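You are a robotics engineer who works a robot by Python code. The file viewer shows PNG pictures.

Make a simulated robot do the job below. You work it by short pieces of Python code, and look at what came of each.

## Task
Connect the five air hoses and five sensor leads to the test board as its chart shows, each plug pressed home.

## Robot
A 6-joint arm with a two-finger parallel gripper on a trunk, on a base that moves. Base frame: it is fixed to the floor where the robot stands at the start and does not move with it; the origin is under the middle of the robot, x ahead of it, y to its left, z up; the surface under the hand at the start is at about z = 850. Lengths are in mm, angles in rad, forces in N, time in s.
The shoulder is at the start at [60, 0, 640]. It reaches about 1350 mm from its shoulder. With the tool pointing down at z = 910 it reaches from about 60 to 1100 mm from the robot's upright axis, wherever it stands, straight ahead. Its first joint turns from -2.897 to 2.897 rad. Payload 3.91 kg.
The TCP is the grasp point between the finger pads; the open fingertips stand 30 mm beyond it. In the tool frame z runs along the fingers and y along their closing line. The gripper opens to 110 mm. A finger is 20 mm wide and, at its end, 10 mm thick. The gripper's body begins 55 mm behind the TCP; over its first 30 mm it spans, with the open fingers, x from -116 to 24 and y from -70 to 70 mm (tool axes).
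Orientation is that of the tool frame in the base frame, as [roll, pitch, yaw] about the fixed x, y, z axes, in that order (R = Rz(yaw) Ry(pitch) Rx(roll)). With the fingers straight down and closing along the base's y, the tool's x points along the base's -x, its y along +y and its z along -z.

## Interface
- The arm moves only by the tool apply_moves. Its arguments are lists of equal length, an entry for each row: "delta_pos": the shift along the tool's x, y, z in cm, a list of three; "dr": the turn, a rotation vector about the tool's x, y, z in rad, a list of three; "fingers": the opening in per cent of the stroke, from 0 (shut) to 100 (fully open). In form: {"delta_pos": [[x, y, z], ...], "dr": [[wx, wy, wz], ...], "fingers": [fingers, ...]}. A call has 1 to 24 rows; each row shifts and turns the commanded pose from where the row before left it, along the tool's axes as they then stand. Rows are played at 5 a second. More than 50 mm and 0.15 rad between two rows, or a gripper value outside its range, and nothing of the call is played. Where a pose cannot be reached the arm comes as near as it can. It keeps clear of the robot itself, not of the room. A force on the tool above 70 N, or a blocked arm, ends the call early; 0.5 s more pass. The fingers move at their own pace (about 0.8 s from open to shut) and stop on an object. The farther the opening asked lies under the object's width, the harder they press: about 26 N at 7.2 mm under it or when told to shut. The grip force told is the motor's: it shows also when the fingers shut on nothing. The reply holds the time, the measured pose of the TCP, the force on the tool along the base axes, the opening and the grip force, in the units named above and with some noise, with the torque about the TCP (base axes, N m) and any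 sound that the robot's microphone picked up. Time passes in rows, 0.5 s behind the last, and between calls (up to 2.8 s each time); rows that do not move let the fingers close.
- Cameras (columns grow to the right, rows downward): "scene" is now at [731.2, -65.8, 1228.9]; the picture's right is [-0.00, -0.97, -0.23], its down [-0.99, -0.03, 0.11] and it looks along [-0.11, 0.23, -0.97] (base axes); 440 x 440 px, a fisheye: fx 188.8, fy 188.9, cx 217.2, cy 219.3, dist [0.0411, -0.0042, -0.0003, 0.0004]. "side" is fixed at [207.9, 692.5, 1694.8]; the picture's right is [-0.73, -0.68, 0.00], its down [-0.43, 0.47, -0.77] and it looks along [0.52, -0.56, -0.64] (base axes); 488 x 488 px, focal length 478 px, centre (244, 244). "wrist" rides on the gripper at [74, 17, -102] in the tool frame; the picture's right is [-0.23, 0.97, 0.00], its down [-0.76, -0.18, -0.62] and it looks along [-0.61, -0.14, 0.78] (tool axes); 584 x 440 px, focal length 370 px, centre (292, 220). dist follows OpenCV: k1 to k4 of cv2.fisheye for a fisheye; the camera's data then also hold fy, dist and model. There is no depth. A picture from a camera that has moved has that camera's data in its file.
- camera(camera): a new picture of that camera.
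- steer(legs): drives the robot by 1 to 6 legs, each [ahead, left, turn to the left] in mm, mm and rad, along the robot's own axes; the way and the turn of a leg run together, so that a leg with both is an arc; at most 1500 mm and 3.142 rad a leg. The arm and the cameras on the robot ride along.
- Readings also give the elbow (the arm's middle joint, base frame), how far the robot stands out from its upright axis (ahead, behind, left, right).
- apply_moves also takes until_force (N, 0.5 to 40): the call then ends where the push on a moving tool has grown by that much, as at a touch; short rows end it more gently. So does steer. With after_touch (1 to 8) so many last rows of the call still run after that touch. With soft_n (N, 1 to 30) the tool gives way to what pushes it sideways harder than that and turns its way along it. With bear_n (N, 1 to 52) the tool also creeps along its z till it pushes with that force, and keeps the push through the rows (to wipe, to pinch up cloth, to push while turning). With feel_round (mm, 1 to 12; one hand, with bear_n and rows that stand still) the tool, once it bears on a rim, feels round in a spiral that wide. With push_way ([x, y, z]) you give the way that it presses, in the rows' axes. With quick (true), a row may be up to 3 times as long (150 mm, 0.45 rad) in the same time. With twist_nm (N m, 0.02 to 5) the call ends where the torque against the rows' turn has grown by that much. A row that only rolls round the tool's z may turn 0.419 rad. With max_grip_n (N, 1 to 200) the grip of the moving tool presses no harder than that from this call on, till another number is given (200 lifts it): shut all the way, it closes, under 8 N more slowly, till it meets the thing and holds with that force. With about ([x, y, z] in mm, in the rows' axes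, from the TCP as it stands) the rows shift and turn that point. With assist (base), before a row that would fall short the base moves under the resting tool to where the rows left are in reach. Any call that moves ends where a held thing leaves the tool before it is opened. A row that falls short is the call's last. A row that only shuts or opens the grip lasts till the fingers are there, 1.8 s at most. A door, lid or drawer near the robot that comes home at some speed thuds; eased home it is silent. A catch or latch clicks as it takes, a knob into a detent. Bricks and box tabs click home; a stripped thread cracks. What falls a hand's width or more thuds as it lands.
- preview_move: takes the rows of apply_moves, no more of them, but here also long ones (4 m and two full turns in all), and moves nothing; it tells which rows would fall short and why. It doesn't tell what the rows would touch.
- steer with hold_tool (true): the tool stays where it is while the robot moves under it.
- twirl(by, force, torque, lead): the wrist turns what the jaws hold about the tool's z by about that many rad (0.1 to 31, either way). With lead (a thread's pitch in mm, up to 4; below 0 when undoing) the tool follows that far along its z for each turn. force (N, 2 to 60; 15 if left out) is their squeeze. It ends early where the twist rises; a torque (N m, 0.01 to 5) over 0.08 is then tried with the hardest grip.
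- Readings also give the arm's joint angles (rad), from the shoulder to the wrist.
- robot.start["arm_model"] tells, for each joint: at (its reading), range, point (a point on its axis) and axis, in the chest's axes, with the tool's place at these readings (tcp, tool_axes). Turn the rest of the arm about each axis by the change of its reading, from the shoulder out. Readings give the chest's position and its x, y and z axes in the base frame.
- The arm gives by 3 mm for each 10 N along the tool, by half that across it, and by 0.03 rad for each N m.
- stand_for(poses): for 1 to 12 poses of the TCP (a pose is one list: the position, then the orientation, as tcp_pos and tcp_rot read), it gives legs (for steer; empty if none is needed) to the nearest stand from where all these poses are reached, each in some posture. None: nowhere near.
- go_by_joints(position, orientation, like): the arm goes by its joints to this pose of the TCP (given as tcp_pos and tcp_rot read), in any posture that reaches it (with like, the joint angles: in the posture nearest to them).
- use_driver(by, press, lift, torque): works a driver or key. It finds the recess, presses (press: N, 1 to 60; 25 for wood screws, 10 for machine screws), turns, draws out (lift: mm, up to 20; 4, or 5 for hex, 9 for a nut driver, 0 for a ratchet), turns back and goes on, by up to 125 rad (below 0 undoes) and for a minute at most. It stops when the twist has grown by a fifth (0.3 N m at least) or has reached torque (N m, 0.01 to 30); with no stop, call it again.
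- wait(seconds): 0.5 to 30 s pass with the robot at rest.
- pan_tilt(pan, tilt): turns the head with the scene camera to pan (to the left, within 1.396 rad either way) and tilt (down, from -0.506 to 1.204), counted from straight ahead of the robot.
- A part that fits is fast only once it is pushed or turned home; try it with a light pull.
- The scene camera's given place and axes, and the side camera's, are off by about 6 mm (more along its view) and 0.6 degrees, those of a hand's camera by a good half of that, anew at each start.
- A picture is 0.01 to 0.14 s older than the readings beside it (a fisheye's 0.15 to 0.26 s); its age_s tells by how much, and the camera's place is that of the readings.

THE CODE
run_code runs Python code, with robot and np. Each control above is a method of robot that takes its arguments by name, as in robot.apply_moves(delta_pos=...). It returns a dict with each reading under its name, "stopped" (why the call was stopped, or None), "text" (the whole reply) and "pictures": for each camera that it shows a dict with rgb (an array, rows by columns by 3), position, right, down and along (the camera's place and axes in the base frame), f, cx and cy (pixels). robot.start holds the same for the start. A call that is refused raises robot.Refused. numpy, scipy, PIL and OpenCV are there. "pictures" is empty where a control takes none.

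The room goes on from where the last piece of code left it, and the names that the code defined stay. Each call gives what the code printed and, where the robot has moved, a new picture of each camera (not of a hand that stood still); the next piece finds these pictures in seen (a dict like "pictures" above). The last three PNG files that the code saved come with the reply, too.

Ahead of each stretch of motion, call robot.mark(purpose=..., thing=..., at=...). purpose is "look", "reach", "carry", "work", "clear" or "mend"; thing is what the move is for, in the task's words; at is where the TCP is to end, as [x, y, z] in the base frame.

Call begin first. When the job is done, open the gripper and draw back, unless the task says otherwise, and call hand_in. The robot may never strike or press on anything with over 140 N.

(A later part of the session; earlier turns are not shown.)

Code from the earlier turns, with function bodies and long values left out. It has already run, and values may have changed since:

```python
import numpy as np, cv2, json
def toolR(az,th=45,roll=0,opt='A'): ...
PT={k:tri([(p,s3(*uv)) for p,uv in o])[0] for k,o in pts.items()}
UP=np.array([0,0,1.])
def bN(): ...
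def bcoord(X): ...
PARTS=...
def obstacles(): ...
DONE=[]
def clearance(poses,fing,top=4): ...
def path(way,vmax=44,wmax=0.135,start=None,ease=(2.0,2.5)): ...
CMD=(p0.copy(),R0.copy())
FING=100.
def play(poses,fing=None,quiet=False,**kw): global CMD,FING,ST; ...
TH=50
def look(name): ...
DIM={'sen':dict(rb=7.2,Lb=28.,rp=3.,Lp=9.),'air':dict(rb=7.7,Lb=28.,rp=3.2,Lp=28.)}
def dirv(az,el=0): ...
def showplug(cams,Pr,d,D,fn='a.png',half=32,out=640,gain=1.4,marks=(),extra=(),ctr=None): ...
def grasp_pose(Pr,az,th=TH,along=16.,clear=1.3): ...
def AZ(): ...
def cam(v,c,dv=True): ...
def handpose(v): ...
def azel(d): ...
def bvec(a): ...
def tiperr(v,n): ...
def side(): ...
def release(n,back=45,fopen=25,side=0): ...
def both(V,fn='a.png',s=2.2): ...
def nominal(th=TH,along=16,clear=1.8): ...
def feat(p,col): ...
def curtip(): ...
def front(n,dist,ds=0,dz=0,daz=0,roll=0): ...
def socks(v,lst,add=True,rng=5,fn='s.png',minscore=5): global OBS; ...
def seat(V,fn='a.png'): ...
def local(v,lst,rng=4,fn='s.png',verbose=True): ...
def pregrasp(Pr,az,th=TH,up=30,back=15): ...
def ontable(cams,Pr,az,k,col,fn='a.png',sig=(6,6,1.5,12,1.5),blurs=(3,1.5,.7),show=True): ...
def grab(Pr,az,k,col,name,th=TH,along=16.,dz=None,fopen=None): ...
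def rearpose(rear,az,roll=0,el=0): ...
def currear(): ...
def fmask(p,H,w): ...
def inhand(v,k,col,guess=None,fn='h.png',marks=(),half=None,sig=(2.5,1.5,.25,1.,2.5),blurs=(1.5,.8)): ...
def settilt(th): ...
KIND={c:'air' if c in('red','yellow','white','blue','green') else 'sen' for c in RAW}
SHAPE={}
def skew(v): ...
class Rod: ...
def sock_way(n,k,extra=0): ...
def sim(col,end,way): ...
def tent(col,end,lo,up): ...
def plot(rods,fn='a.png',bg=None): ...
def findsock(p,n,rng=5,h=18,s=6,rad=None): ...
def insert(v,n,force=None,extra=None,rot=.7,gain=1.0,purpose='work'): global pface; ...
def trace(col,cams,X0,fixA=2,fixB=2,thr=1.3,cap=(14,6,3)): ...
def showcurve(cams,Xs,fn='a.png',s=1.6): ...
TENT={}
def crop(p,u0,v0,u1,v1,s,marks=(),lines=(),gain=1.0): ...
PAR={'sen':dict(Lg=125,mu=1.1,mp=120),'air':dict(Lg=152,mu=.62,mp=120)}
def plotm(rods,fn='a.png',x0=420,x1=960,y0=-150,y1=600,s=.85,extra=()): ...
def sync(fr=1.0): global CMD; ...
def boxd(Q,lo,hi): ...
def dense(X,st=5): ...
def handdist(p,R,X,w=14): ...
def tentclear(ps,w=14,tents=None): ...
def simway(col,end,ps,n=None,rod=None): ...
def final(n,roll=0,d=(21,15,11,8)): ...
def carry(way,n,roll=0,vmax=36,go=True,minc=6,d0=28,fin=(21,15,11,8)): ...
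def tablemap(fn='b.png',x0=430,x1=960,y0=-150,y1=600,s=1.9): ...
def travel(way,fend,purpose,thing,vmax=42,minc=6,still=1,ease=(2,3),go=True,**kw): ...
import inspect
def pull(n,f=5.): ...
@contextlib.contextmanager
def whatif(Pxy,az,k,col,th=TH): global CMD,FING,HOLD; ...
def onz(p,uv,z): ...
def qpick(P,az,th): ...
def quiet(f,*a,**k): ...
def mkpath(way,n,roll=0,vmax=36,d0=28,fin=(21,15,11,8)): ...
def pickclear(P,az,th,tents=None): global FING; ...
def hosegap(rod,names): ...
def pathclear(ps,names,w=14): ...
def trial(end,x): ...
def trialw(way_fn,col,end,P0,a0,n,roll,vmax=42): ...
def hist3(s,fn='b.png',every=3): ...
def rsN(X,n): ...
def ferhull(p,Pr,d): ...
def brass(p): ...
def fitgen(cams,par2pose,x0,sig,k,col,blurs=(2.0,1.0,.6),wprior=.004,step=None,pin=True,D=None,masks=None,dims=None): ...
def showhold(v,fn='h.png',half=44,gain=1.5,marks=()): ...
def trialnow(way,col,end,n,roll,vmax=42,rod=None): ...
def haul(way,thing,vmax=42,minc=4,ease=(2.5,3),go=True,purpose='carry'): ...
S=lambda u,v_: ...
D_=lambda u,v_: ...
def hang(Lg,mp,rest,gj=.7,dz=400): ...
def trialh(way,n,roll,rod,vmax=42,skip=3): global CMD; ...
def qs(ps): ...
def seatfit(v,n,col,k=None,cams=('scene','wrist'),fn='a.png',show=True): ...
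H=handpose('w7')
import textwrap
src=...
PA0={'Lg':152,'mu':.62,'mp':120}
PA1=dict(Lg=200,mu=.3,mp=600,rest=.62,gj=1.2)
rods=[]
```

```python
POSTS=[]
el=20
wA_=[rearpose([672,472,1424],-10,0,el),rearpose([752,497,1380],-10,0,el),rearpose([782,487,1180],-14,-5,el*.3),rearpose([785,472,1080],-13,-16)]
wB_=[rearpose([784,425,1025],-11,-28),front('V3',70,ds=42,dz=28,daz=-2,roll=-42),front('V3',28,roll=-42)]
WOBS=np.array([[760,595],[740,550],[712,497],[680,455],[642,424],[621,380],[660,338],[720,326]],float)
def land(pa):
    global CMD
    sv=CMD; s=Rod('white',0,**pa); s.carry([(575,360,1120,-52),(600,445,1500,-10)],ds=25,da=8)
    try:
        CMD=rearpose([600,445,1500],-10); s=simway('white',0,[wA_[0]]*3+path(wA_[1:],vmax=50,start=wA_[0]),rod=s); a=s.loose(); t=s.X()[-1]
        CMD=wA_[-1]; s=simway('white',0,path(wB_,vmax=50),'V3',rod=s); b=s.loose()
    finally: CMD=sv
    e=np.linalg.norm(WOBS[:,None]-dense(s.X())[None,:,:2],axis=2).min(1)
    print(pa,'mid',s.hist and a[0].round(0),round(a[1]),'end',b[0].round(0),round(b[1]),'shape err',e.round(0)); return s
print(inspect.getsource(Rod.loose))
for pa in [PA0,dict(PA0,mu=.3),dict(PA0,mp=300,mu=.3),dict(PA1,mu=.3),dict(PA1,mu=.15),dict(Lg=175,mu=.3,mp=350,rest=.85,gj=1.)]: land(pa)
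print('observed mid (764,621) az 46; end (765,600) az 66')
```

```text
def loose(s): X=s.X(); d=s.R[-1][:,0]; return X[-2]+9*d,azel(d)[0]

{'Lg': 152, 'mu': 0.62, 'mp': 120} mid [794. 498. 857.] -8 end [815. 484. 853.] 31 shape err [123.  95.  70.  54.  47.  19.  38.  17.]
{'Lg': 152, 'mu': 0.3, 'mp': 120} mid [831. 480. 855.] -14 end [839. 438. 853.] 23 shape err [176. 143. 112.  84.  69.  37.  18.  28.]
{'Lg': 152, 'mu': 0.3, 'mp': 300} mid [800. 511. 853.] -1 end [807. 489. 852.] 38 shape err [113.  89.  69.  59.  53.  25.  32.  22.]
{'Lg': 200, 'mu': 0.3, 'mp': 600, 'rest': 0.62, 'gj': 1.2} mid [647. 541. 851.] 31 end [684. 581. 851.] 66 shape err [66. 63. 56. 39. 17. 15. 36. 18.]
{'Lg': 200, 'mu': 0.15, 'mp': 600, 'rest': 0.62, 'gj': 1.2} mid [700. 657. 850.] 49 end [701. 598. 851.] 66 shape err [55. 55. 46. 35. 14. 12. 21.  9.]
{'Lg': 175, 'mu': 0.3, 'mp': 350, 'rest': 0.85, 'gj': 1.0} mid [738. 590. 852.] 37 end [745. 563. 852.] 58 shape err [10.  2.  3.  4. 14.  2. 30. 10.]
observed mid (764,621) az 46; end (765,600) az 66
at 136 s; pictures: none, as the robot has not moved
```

```python
PA2=dict(Lg=178,mu=.25,mp=360,rest=.86,gj=1.0); PAR['air']=PA2; sW=land(PA2)
tw=tent('white',0,'V3','OPEN'); TW=tw.X()[:-1]; print(TW.round(0)[::2])
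with whatif((724,16),-114,'air','blue'):
    for roll in (-70,-60,-50,10,20):
        ps=[front('V1',a,roll=roll) for a in (60,28,8,-10,-29.5)]; DONE.append('OPEN'); DONE.append('V3'); print(roll,clearance(ps,12,4)); DONE.pop(); DONE.pop(); tentclear(ps,tents=dict(TENT,white=TW))
```

```text
{'Lg': 178, 'mu': 0.25, 'mp': 360, 'rest': 0.86, 'gj': 1.0} mid [750. 594. 852.] 34 end [754. 539. 852.] 55 shape err [35. 17. 12. 19. 27. 11. 44. 19.]
[[ 882.  303.  910.]
 [ 851.  309.  909.]
 [ 808.  320.  908.]
 [ 766.  336.  907.]
 [ 729.  361.  906.]
 [ 689.  381.  901.]
 [ 664.  419.  900.]
 [ 675.  457.  912.]
 [ 713.  466.  934.]
 [ 751.  457.  958.]
 [ 787.  451.  982.]
 [ 826.  451. 1005.]
 [ 867.  453. 1023.]]
-70 [(('fing', 'valve'), (6.1, 4)), (('body', 'table'), (7.1, 0)), (('wcam', 'table'), (28.6, 0)), (('body', 'OPEN'), (30.2, 4))]
white -4b -8b -9b -5b 1b
-60 [(('fing', 'valve'), (6.1, 4)), (('body', 'table'), (18.4, 0)), (('body', 'OPEN'), (26.0, 4)), (('head', 'upV'), (27.6, 4))]
white -7b -14b -17b -14b -10b
-50 [(('fing', 'valve'), (6.1, 4)), (('head', 'upV'), (17.6, 4)), (('body', 'OPEN'), (28.6, 4)), (('body', 'table'), (31.0, 4))]
red . . . 37f 38f
white -9b -19b -23b -24b -20b
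10 [(('fing', 'valve'), (6.1, 4)), (('head', 'OPEN'), (11.9, 4)), (('head', 'upV'), (12.1, 4)), (('fing', 'V2'), (24.3, 4))]
red . 34f 31f 30f 30f
yellow . . 35b 30b 26b
white -2b -16b -25b -25b -19b
20 [(('fing', 'valve'), (6.1, 4)), (('head', 'upV'), (13.4, 4)), (('fing', 'V2'), (20.7, 4)), (('head', 'OUT'), (24.5, 4))]
red 34b 31b 29f 28f 28f
yellow 39b 31b 23b 20b 21b
white 3b -11b -20b -21b -17b
at 136 s; pictures: none, as the robot has not moved
```

```python
print(TENT['black'].round(0)[::2])
TENT['white']=sW.X()[:-1].copy()
def bway(c,td=(790,440,1380),mid=(800,450,1180),azs=(-15,-15)):
    return [rearpose(c+[6,28,10],-108),rearpose(c+[2,58,60],-100),rearpose([705,90,1130],-70),rearpose([680,150,1370],-35,0,15),rearpose([670,300,1425],-20,0,20),rearpose([715,410,1420],azs[0],0,20),rearpose(td,azs[0],0,20),rearpose(mid,azs[1],0,6),front('V1',70,ds=8,dz=70,daz=-4)]
rods=[]
for kw in [dict(),dict(td=(800,440,1370),mid=(800,430,1180),azs=(-25,-30))]:
  for pa in (PA2,PA0,dict(PA1,mu=.2)):
    PAR['air']=pa; rods.append(trialw(lambda c:bway(c,**kw),'blue',1,(724,16),-114,'V1',0))
PAR['air']=PA2
quiet(plotm,rods,'a.png',y0=-50,y1=700); hist3(rods[0],every=3)
with whatif((724,16),-114,'air','blue'): tentclear(rods[0].ps)
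print(qs(rods[0].ps)[:,2].min())
```

```text
[[ 844.  -42.  910.]
 [ 815.  -40.  906.]
 [ 772.  -43.  898.]
 [ 729.  -51.  893.]
 [ 688.  -36.  889.]
 [ 644.  -32.  891.]
 [ 626.   -6.  935.]
 [ 662.    5.  960.]
 [ 701.   -5.  981.]
 [ 737.  -28.  996.]
 [ 774.  -46. 1012.]
 [ 813.  -58. 1025.]
 [ 842.  -63. 1030.]]
39 rows; loose [827. 585. 852.] 35 hand-tent 1 hose-yellow 9
39 rows; loose [840. 551. 853.] 30 hand-tent 1 hose-yellow 9
39 rows; loose [797. 648. 851.] 40 hand-tent 1 hose-yellow 2
40 rows; loose [842. 573. 852.] 29 hand-tent 1 hose-yellow 8
40 rows; loose [853. 539. 853.] 24 hand-tent 1 hose-yellow 11
40 rows; loose [812. 640. 851.] 36 hand-tent 1 hose-yellow 3
red 14w 2w 19c 26c . . . . . . . . . . . . . . . . . . . . . . . . . . . . . . 36f 34f 34f 33f 33f
black 27h 37p . 29p 29p . . . . . . . . . . . . . . . . . . . . . . . . . . . . . . . . . .
yellow 25c 1c 6c 29c . . . . . . . . . . . . . . . . . . . . . . . . . . . . . . . . . . .
0.7257884633821804
at 136 s; pictures: a.png, b.png
```

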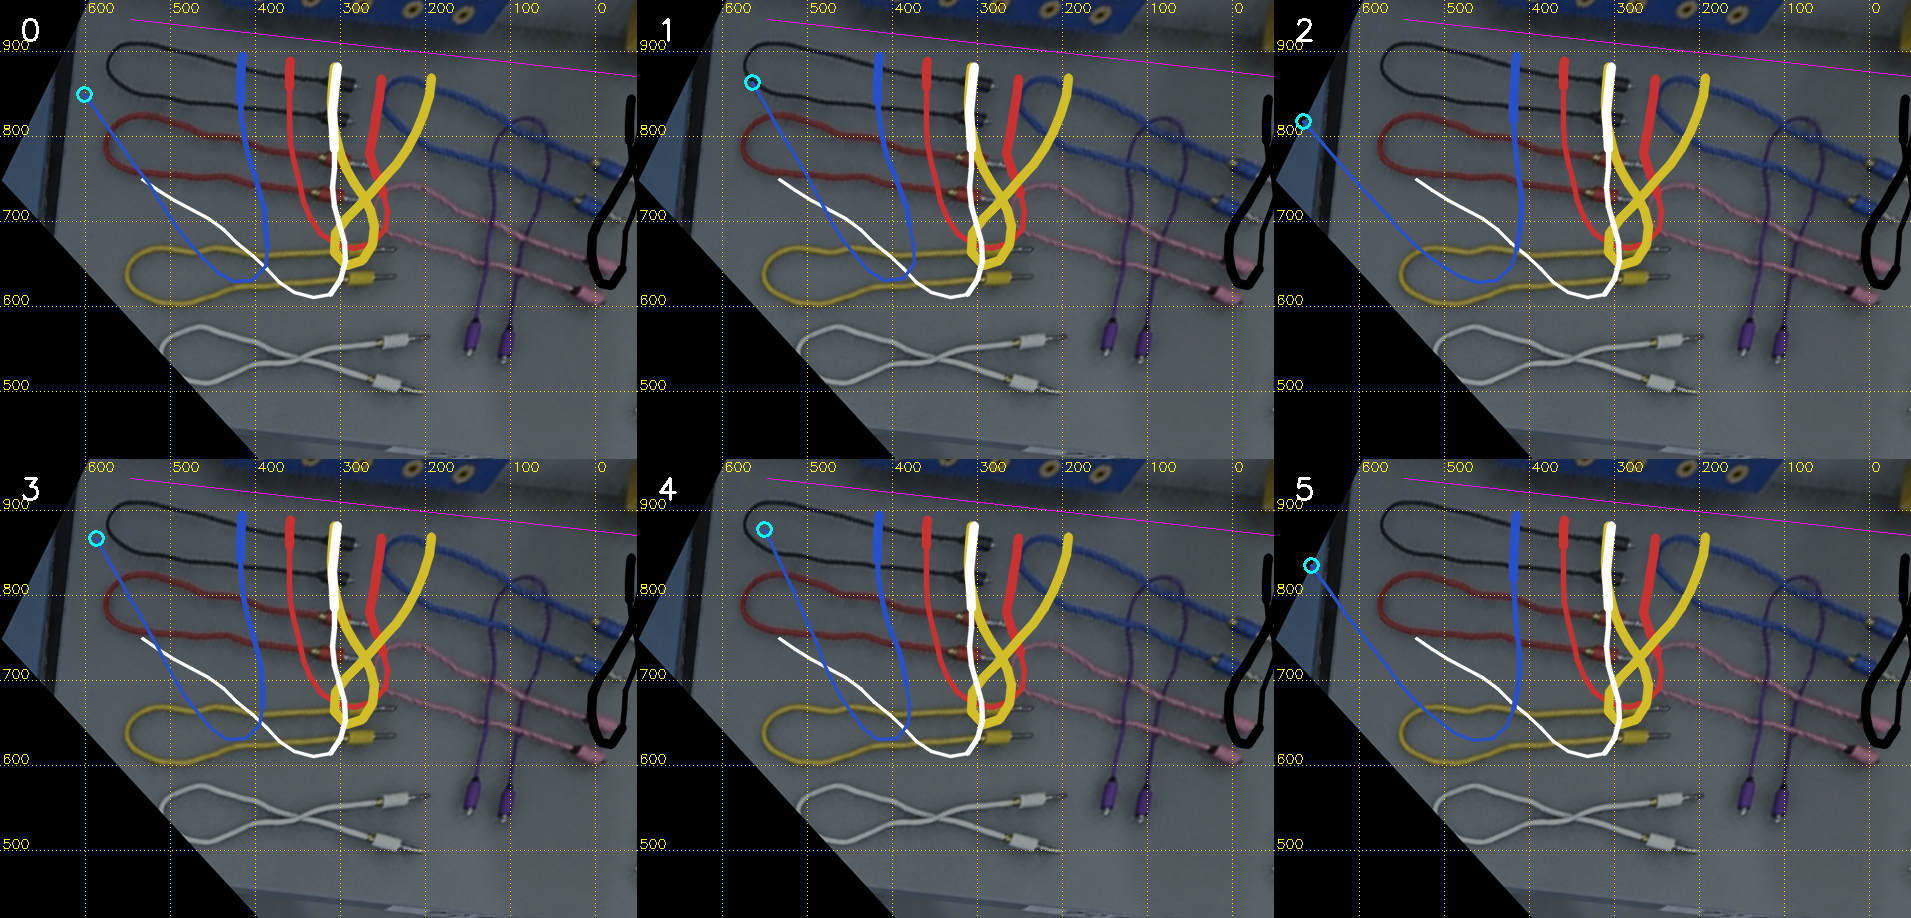

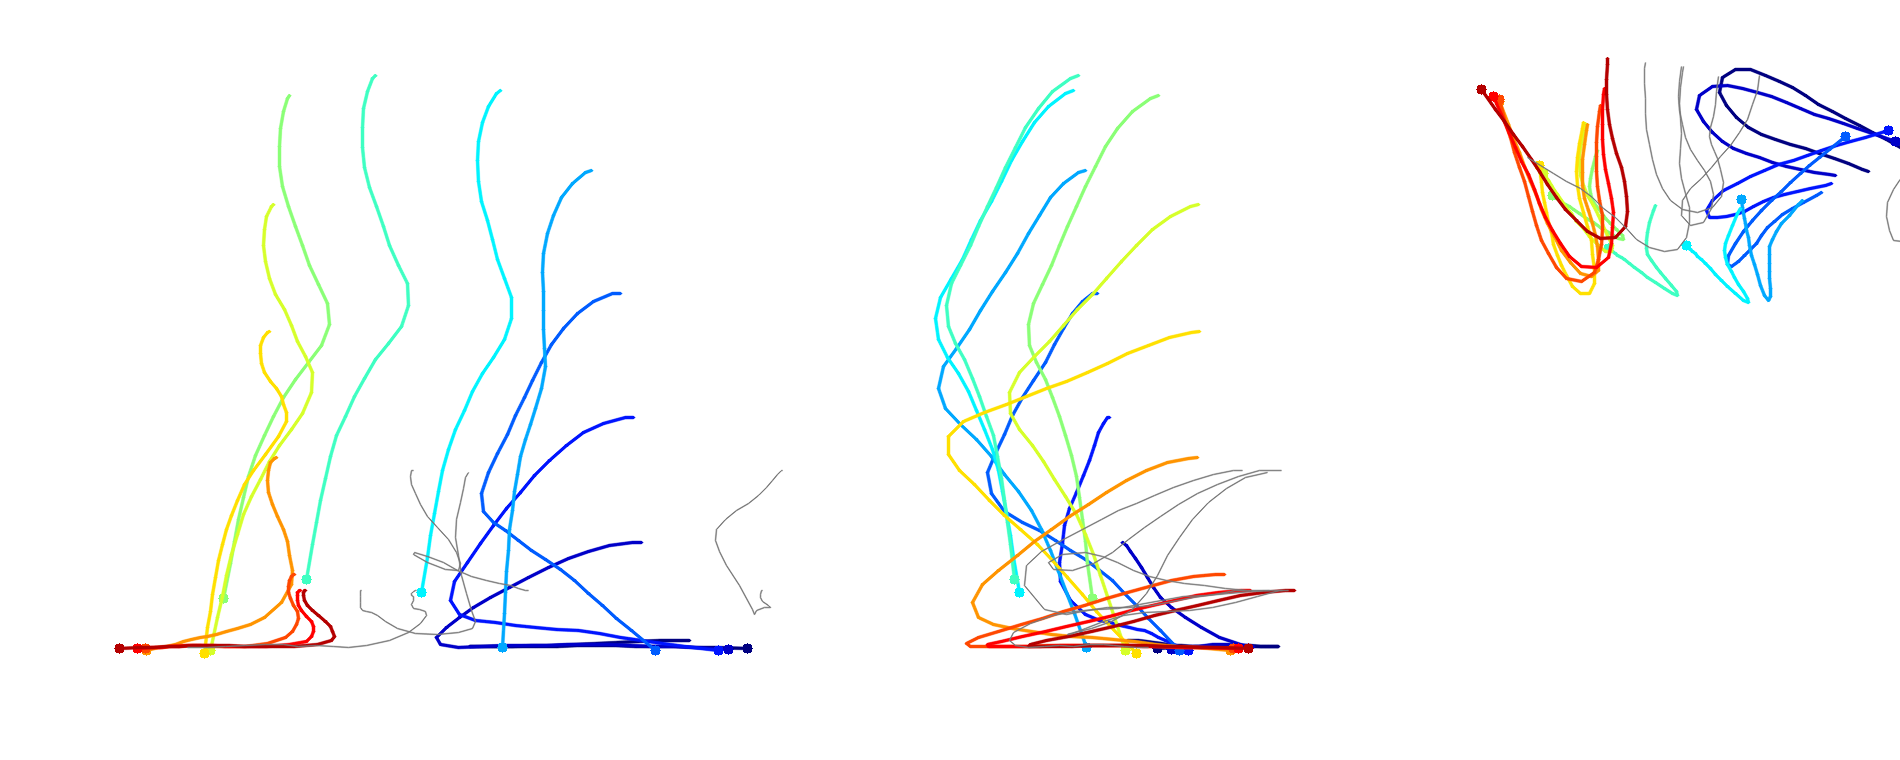

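```python
sync(); pS,RS=CMD
w0=(pS-45*RS[:,2]-6*bN(),RS); print(clearance([(pS,RS),w0],19,3)); tentclear([(pS+(w0[0]-pS)*s,RS) for s in (0,.3,.6,1)],21)
release('V3',fopen=19)
pre=pregrasp((724,16),-114,up=28,back=10)
def tp(tip,az,th=TH,roll=0):
    R=toolR(az,th,roll); return np.array(tip,float)-30*R[:,2],R
way=[tp([815,385,985],-8,roll=-32),tp([770,330,1085],-35,roll=-10),tp([735,150,1075],-85),tp([728,45,1000],-110),tp([725,22,925],-114),pre]
ps=travel(way,27,'reach','blue air hose plug',still=2,go=False)
```

```text
[(('fing', 'valve'), (4.0, 0)), (('fing', 'V2'), (4.9, 0)), (('head', 'upV'), (10.9, 0))]
red 10c 13f 13f 14f
yellow -5b -5b -5b 8b
white -8p -1p 8p 19p
t 137.8 tcp [842.4 340.3 949. ] err [ 2.74 -1.25  1.31] [-0.05  0.17 -0.43] F [0.1, -0.1, 0.1] w 20.4 0.1 | None | ["joints allow a turn about the tool's z of: [2.094, -3.84]"]
22 rows [(('fing', 'V2'), (23.6, 0)), (('fing', 'table'), (29.3, 21)), (('wrist', 'BACK'), (33.0, 19))] every row is in reach
red 13f . . . . . . . . . . . . . . . . . . 33w 27w 26w
black . . . . . . . . . . . . . . . . . . 35f . 28h 19h
yellow 26b . . . . . . . . . . . . . . . . . . 29c 27c 31c
white 39f . . . . . . . . . . . . . . . . . . . . .
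at 138 s; pictures: scene, wrist, side
```

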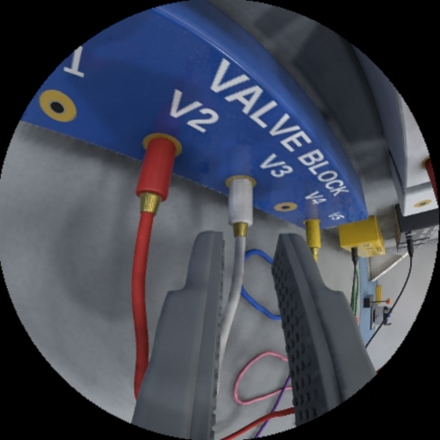

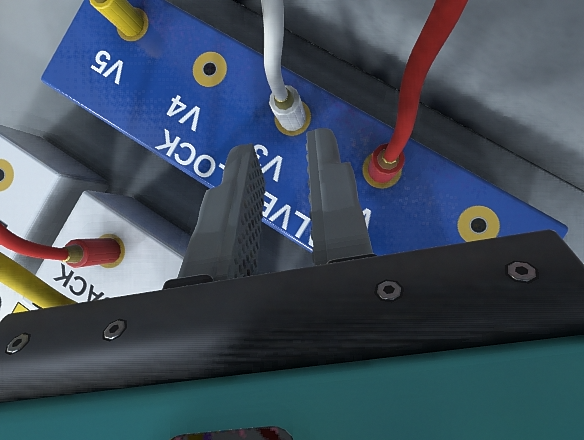

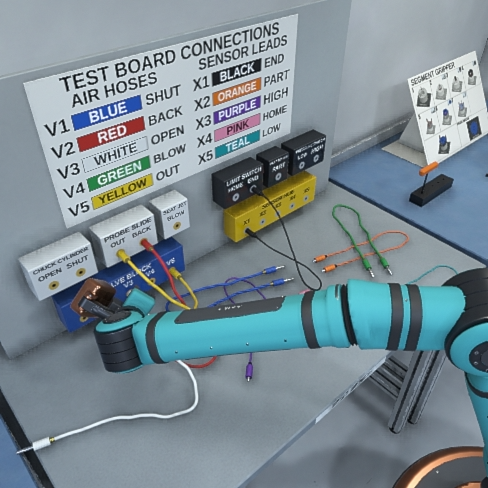

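```python
r=travel(way,27,'reach','blue air hose plug',still=2)
V=look('b1'); both(V); cs=[cam('b1','scene'),cam('b1','wrist')]
Pr,az=ontable(cs,(724,16),-114,'air','blue','b.png')
```

```text
22 rows [(('fing', 'V2'), (23.6, 0)), (('fing', 'table'), (29.3, 21)), (('wrist', 'BACK'), (33.0, 19))] every row is in reach
red 13f . . . . . . . . . . . . . . . . . . 33w 27w 26w
black . . . . . . . . . . . . . . . . . . 35f . 28h 19h
yellow 26b . . . . . . . . . . . . . . . . . . 29c 27c 31c
white 39f . . . . . . . . . . . . . . . . . . . . .
t 142.9 tcp [726.2  32.2 905.3] err [-4.71  0.69 -0.94] [-0.31  0.2  -0.41] F [-0.2, 0.4, -0.7] w 29.7 0.0 | None | ['mean force: [-0.24, 0.13, -0.15]', "joints allow a turn about the tool's z of: [0.524, -5.061]"]
blue rear [725.99  17.91 857.16] mid z 856.62 az,el [-117.6    -2.23] score 4.06
at 143 s; pictures: scene, wrist, side, a.png, b.png
```

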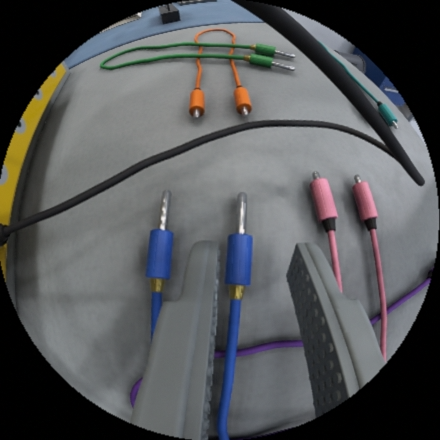

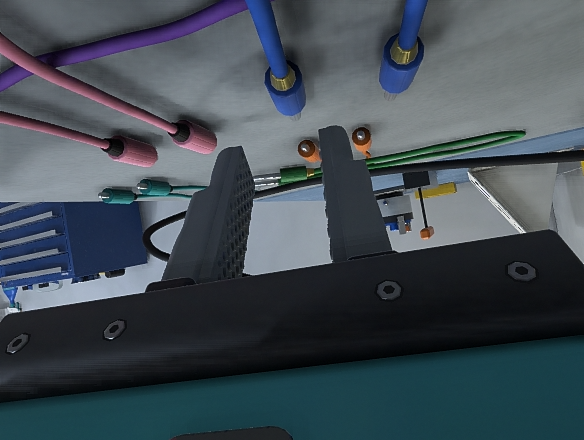

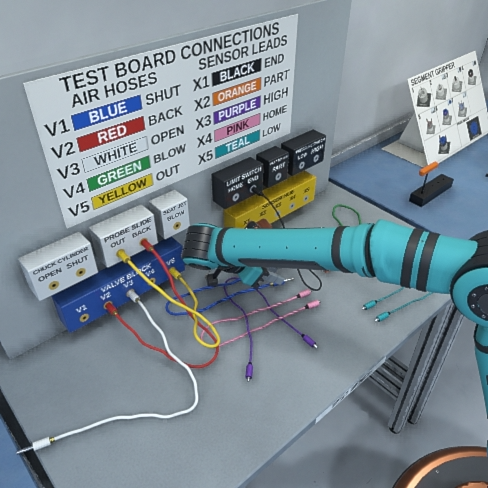

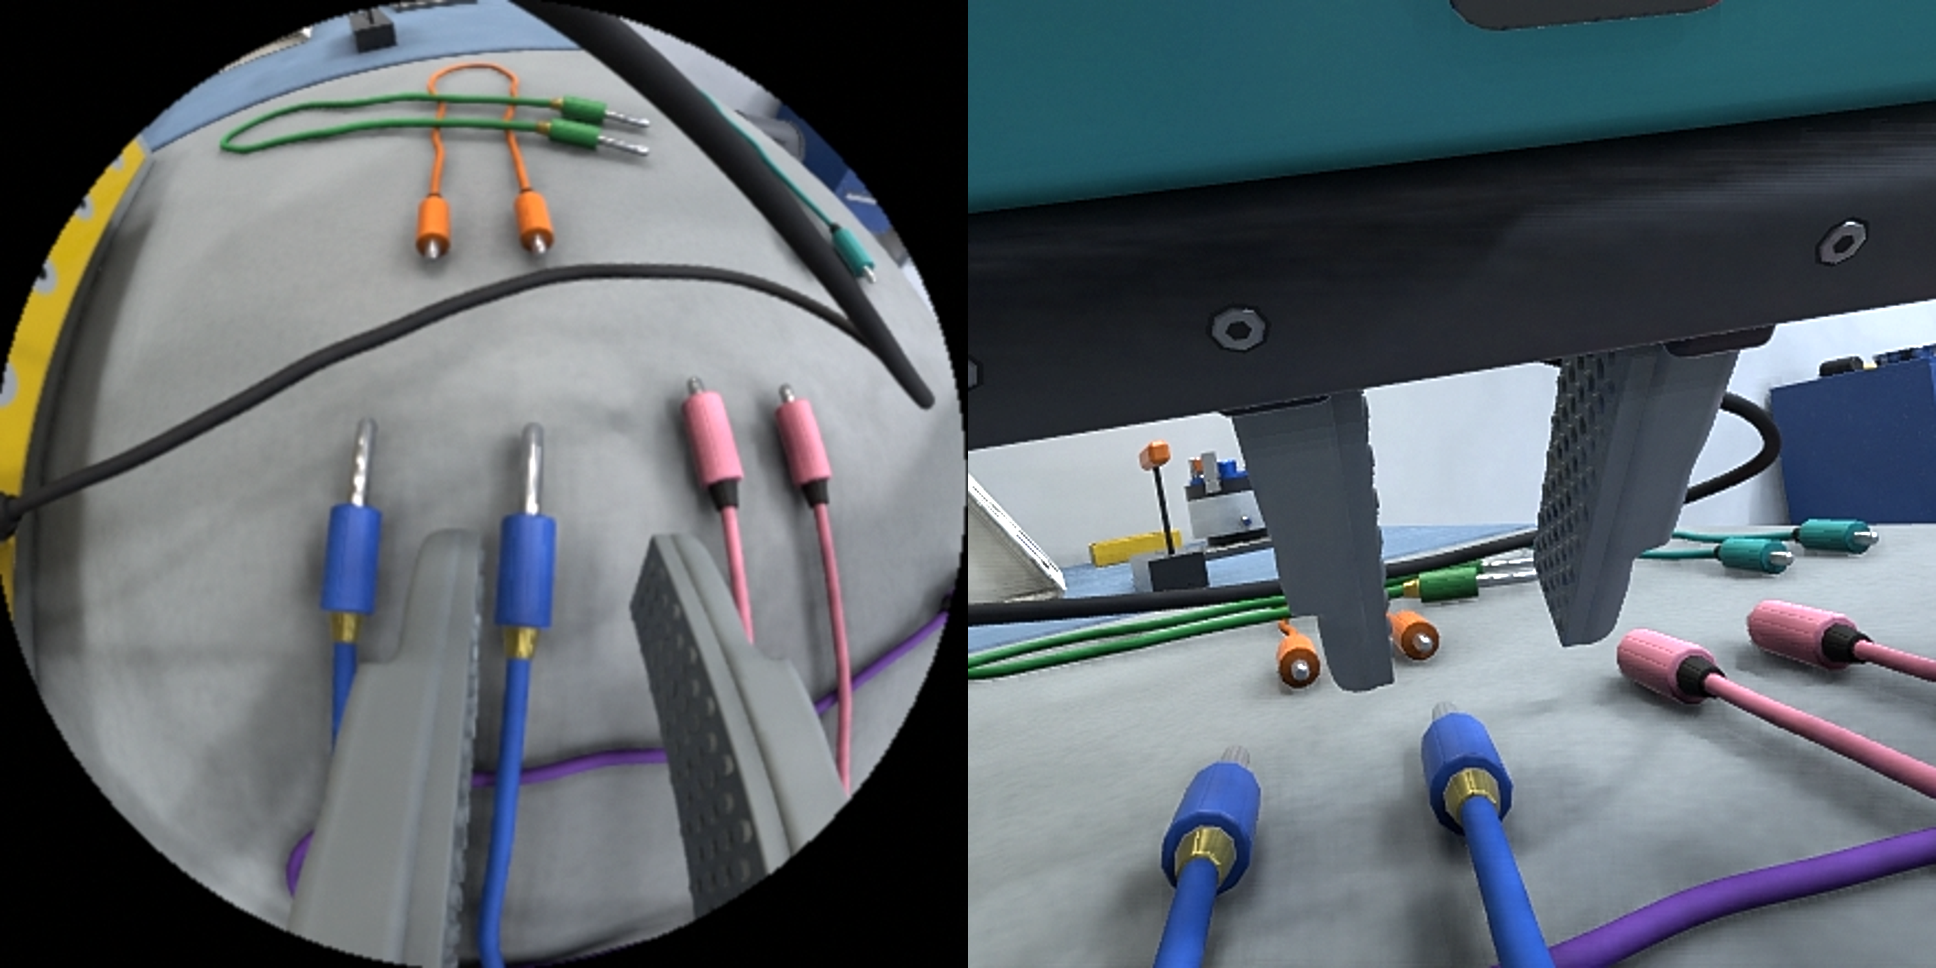

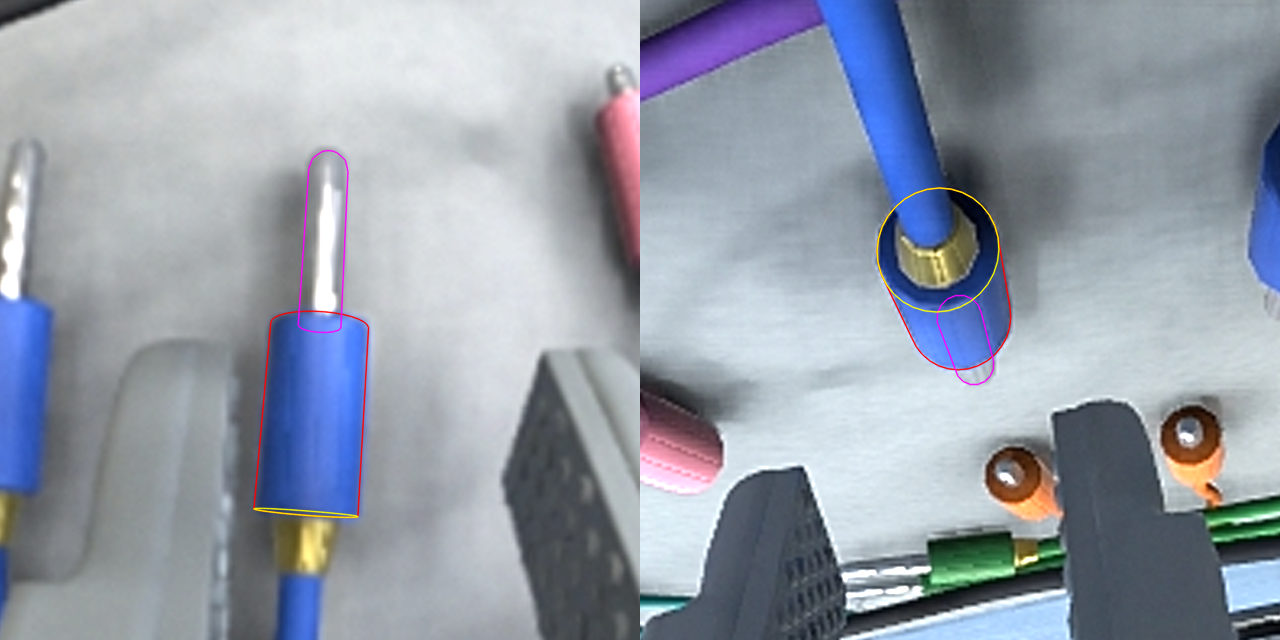

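```python
src=inspect.getsource(grab).replace('fopen=None):','fopen=None,fr=.5):').replace("dz); sync()","dz); sync(fr)"); assert 'sync(fr)' in src
def grab(Pr,az,k,col,name,th=TH,along=15.,dz=None,fopen=None,fr=.5):
    pg,Rg=grasp_pose(Pr,az,th,along); pg=pg+UP*(np.clip(.7*(Pr[2]-856.9),-1,20) if dz is None else dz); sync(fr)
    ps=path([(pg+9*UP-2*dirv(az),Rg),(pg,Rg)],vmax=14); print(clearance(ps,FING,5)); tentclear(ps,FING*1.1)
    robot.mark(purpose='reach',thing=f"{col} {'air hose' if k=='air' else 'sensor lead'} plug",at=pg.tolist())
    r=play(ps+[ps[-1]]*4,[fopen or FING]*len(ps)+[0]*4); look(name)
    print(inhand(name,k,col,guess=nominal(th,along),**(dict(sig=(2.5,1.5,.25,1,.6)) if col=='white' else {}))); sync(); return r
r=grab(Pr,-116.5,'air','blue','b2',along=14.5,dz=0)
```

```text
[(('fing', 'table'), (1.3, 3)), (('wcam', 'table'), (18.6, 3)), (('wrist', 'upV'), (32.2, 2)), (('wrist', 'BACK'), (35.3, 0)), (('wcam', 'V5'), (40.0, 0))]
red 26w 27w 28w 29w
black 18h 18h 19h 19h
yellow 32c 34c 37c 38c
t 145.2 tcp [730.2  25.1 878.9] err [ 0.42 -0.4   0.66] [-0.11 -0.05 -0.02] F [-0.3, -0.6, 0.2] w 13.4 25.6 | None | ['mean force: [0.03, 0.07, 0.22]', "joints allow a turn about the tool's z of: [0.524, -5.236]"]
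change fwd,up,side,yaw,pitch [-0.08  0.99  0.18 -0.6  -1.9 ] score 2.53
hold rear [10.37  0.27 19.67] tilt 51.9 yaw -0.6
(array([727.  ,  17.9 , 858.55]), array([-117.1,   -1.8]))
at 145 s; pictures: scene, wrist, side, h.png
```

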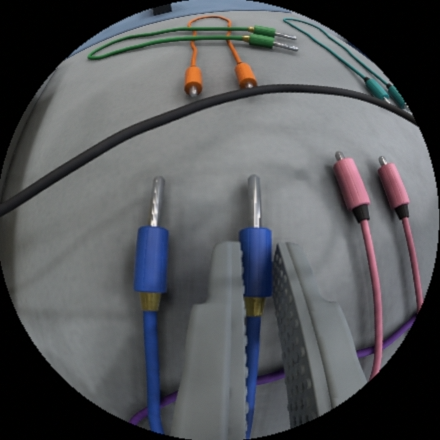

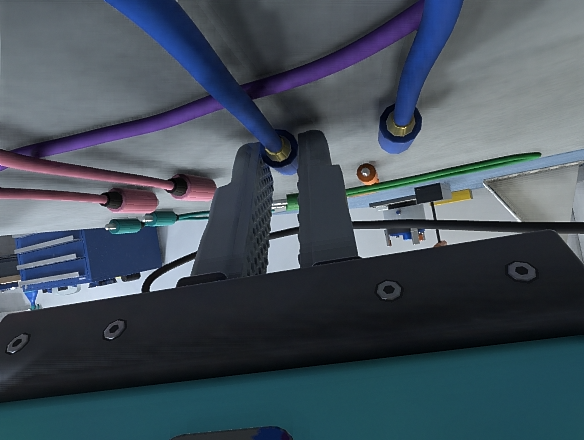

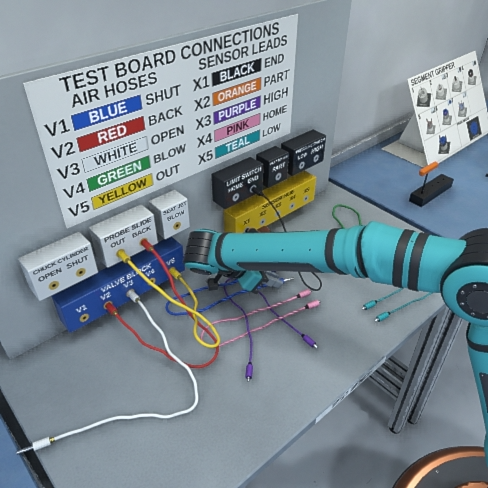

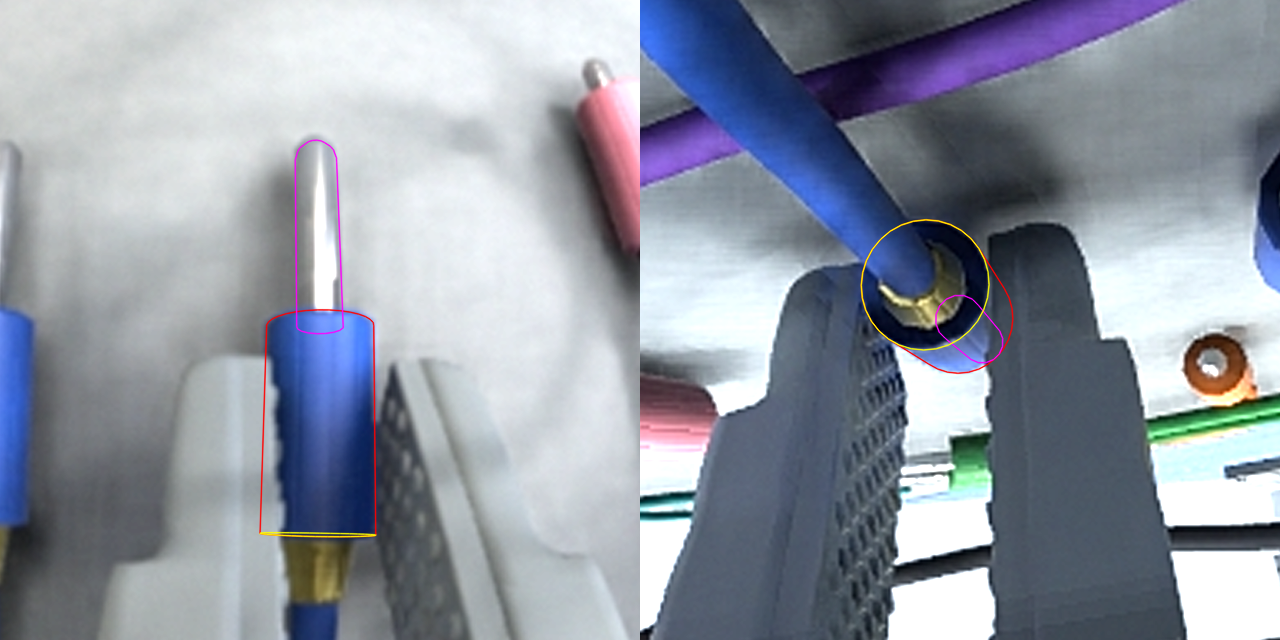

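```python
c=currear()
def hosegap2(rod,names,upto=None):
    out={}
    for n in names:
        T=dense(TENT[n]); d=[np.linalg.norm(dense(X[1:])[:,None]-T[None],axis=2).min() for X in rod.hist[:upto]]; out[n]=' '.join(f'{a:.0f}' if a<40 else '.' for a in d)
    return out
L0=[rearpose(c+[4,14,14],-114),rearpose(c+[4,34,65],-112),rearpose(c+[0,44,135],-110)]
cands=[L0+[rearpose([700,20,1120],-108),rearpose([670,20,1280],-80,0,8),rearpose([650,100,1400],-45,0,18),rearpose([645,260,1430],-35,0,20)],
       L0+[rearpose([705,0,1130],-112),rearpose([660,-10,1290],-90,0,8),rearpose([630,90,1410],-50,0,18),rearpose([635,260,1430],-35,0,20)],
       L0+[rearpose([715,50,1130],-112),rearpose([680,50,1290],-95,0,8),rearpose([640,110,1410],-55,0,18),rearpose([635,260,1430],-35,0,20)]]
rods=[]
for w in cands:
    ps=path(w,vmax=42,ease=(2.5,3)); s=simway('blue',1,ps); rods.append(s); print(len(ps),'tip',s.X()[-1].round(0)); print(hosegap2(s,['red','yellow','black'])); tentclear(ps)
    print([X[-1].round(0).tolist() for X in s.hist[6::2]])
hist3(rods[0],'a.png',2); hist3(rods[2],'b.png',2)
```

```text
22 tip [602. 341. 925.]
{'red': '. . . . 20 1 20 . . . . . . . . . . . . . . . .', 'yellow': '. . 28 8 5 2 9 37 . . . . . . . . . . . . . . .', 'black': '. . . . . . . . . . . . . . . . . . . . . . .'}
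red 13w 6w 25w . . . . . . . . . . . . . . . . . . .
black 20p 24p 33p 5p 26p . . . . . . . . . . . . . . . . .
yellow 25c 10c 25c . . . . . . . . . . . . . . . . . . .
[[774.0, -31.0, 848.0], [775.0, -31.0, 849.0], [773.0, -16.0, 850.0], [739.0, 77.0, 852.0], [650.0, 144.0, 856.0], [621.0, 187.0, 896.0], [607.0, 261.0, 918.0], [603.0, 327.0, 925.0], [602.0, 341.0, 925.0]]
23 tip [592. 341. 925.]
{'red': '. . . . 23 4 21 . . . . . . . . . . . . . . . . .', 'yellow': '. . 29 9 4 6 7 . . . . . . . . . . . . . . . . .', 'black': '. . . . . . . . . . 39 . . . . . . . . . . . . .'}
red 13w 6w 25w . . . . . . . . . . . . . . . . . . . .
black 20p 24p 33p 5p 25p . . . . . . . . . . . . . . . . . .
yellow 25c 10c 25c . . . . . . . . . . . . . . . . . . . .
[[773.0, -33.0, 847.0], [775.0, -36.0, 848.0], [775.0, -36.0, 850.0], [739.0, 46.0, 852.0], [651.0, 113.0, 861.0], [619.0, 155.0, 895.0], [601.0, 223.0, 916.0], [594.0, 301.0, 924.0], [592.0, 341.0, 925.0]]
22 tip [592. 341. 925.]
{'red': '. . . . 24 6 5 23 . . . . . . . . . . . . . . .', 'yellow': '. . 29 9 3 11 8 23 . . . . . . . . . . . . . . .', 'black': '. . . . . . . . . . . . . . . . . . . . . . .'}
red 13w 6w 25w . . . . . . . . . . . . . . . . . . .
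black 20p 24p 33p 5p 27p . . . . . . . . . . . . . . . . .
yellow 25c 10c 25c . . . . . . . . . . . . . . . . . . .
[[771.0, -27.0, 848.0], [772.0, -27.0, 849.0], [778.0, 16.0, 851.0], [735.0, 127.0, 853.0], [665.0, 168.0, 875.0], [630.0, 197.0, 905.0], [605.0, 263.0, 921.0], [594.0, 328.0, 925.0], [592.0, 341.0, 925.0]]
at 145 s; pictures: a.png, b.png
```

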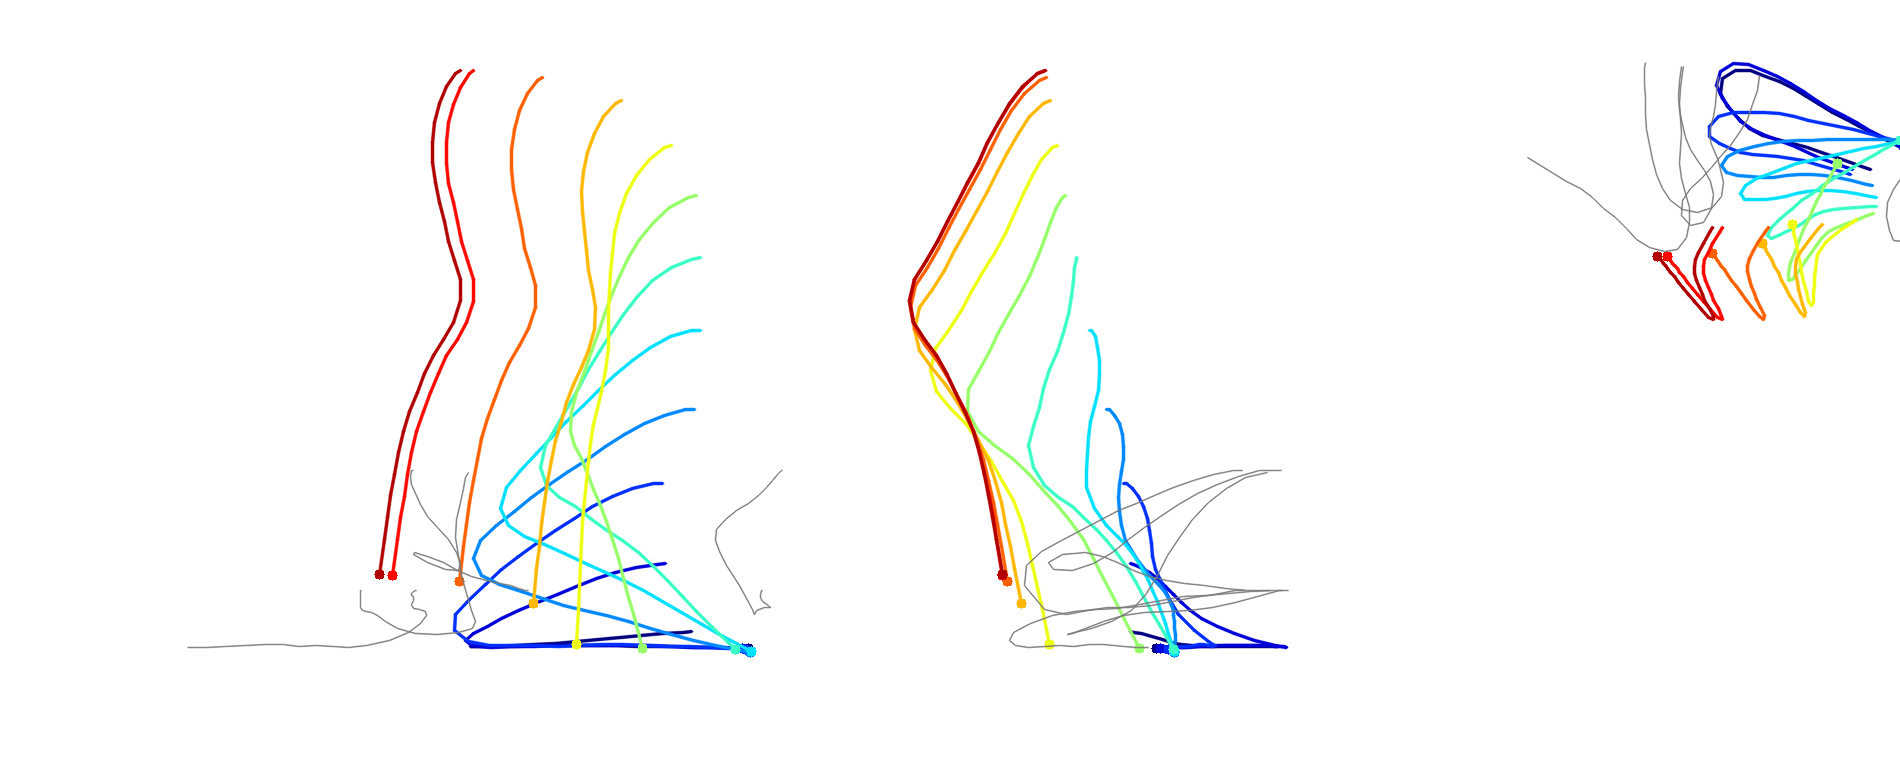

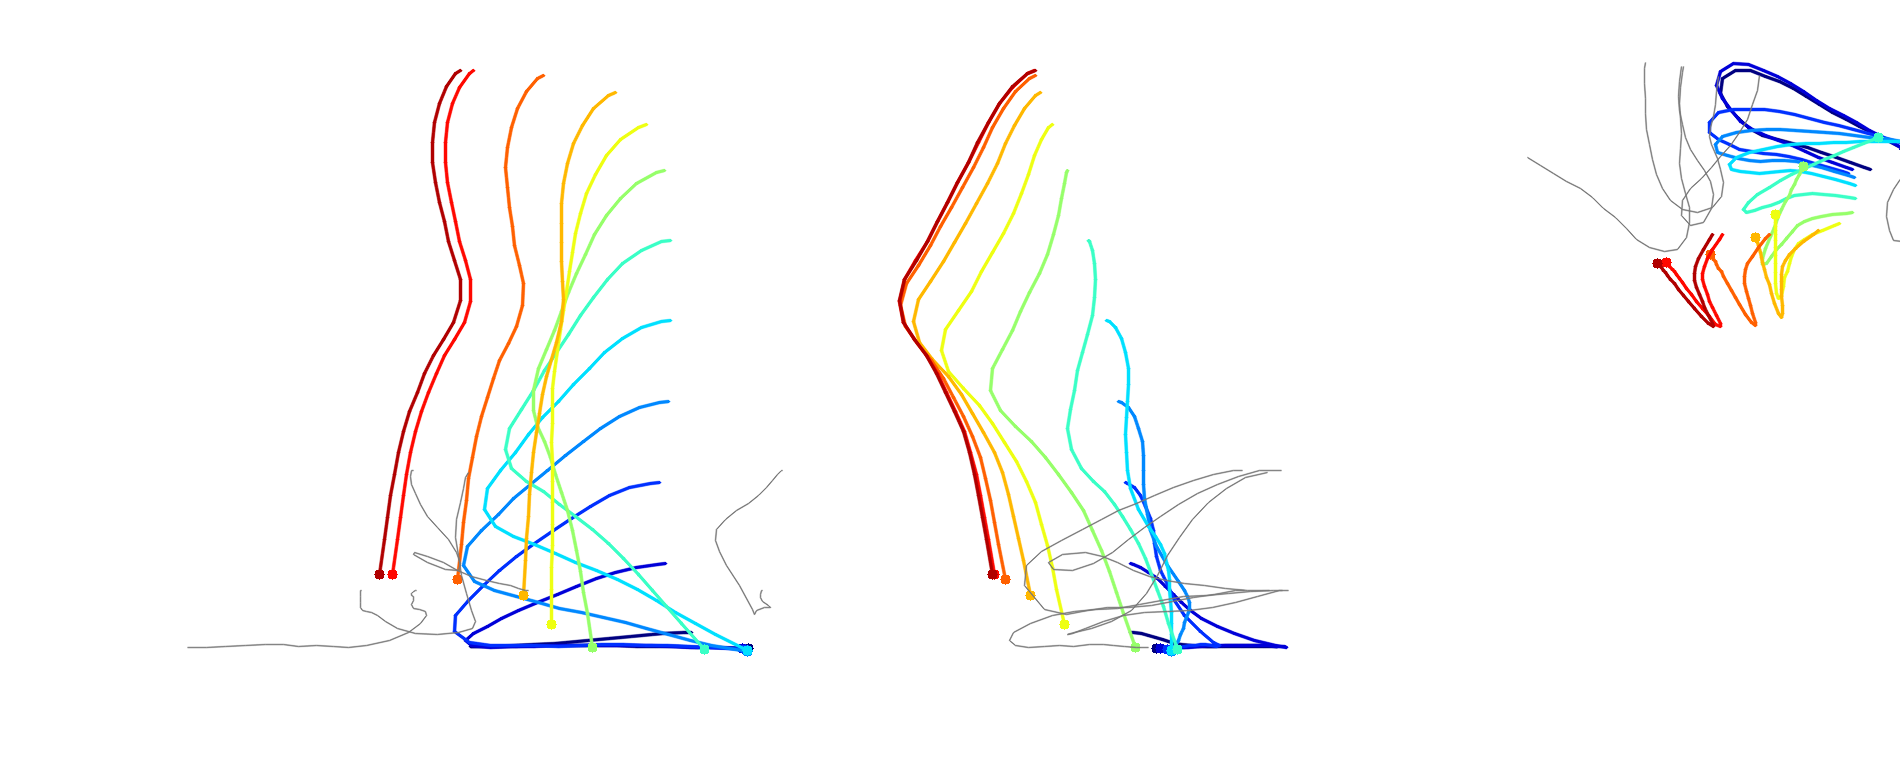

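```python
w1=[rearpose(c+[4,14,14],-114),rearpose(c+[4,34,65],-110),rearpose(c+[5,50,135],-103),rearpose([712,38,1120],-102),rearpose([675,25,1280],-82,0,8),rearpose([645,90,1400],-50,0,18),rearpose([640,210,1435],-40,0,20)]
ps=haul(w1,'',go=False); rodB=simway('blue',1,ps)
r=haul(w1,'blue air hose to V1',vmax=40)
V=look('b3'); sd=side(); showcurve([cam('b3','scene'),sd],[rodB.X()],s=2); print(rodB.X()[-1])
```

```text
20 rows [(('fing', 'table'), (12.5, 0)), (('wrist', 'BACK'), (20.3, 1)), (('wcam', 'table'), (25.6, 0))] every row is in reach
red 12w 7w 28w 35c . . . . . . . . . . . . . . . .
black 20p 24p 34p 13p 29p . . . . . . . . . . . . . . .
yellow 24c 10c 25c . . . . . . . . . . . . . . . . .
21 rows [(('fing', 'table'), (12.0, 0)), (('wrist', 'BACK'), (20.4, 1)), (('wcam', 'table'), (25.3, 0))] every row is in reach
red 13w 6w 24w 36c . . . . . . . . . . . . . . . . .
black 20p 22p 38p 14p 23p . . . . . . . . . . . . . . . .
yellow 25c 11c 21c . . . . . . . . . . . . . . . . . .
t 150.0 tcp [ 623.1  220.5 1451.5] err [-4.84  0.8   0.53] [ 0.   -0.24  0.07] F [0.1, 0.1, -1.3] w 13.4 26.8 | None | ["joints allow a turn about the tool's z of: [1.92, -4.014]"]
[604.49 294.19 930.13]
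at 152 s; pictures: scene, wrist, side, a.png
```

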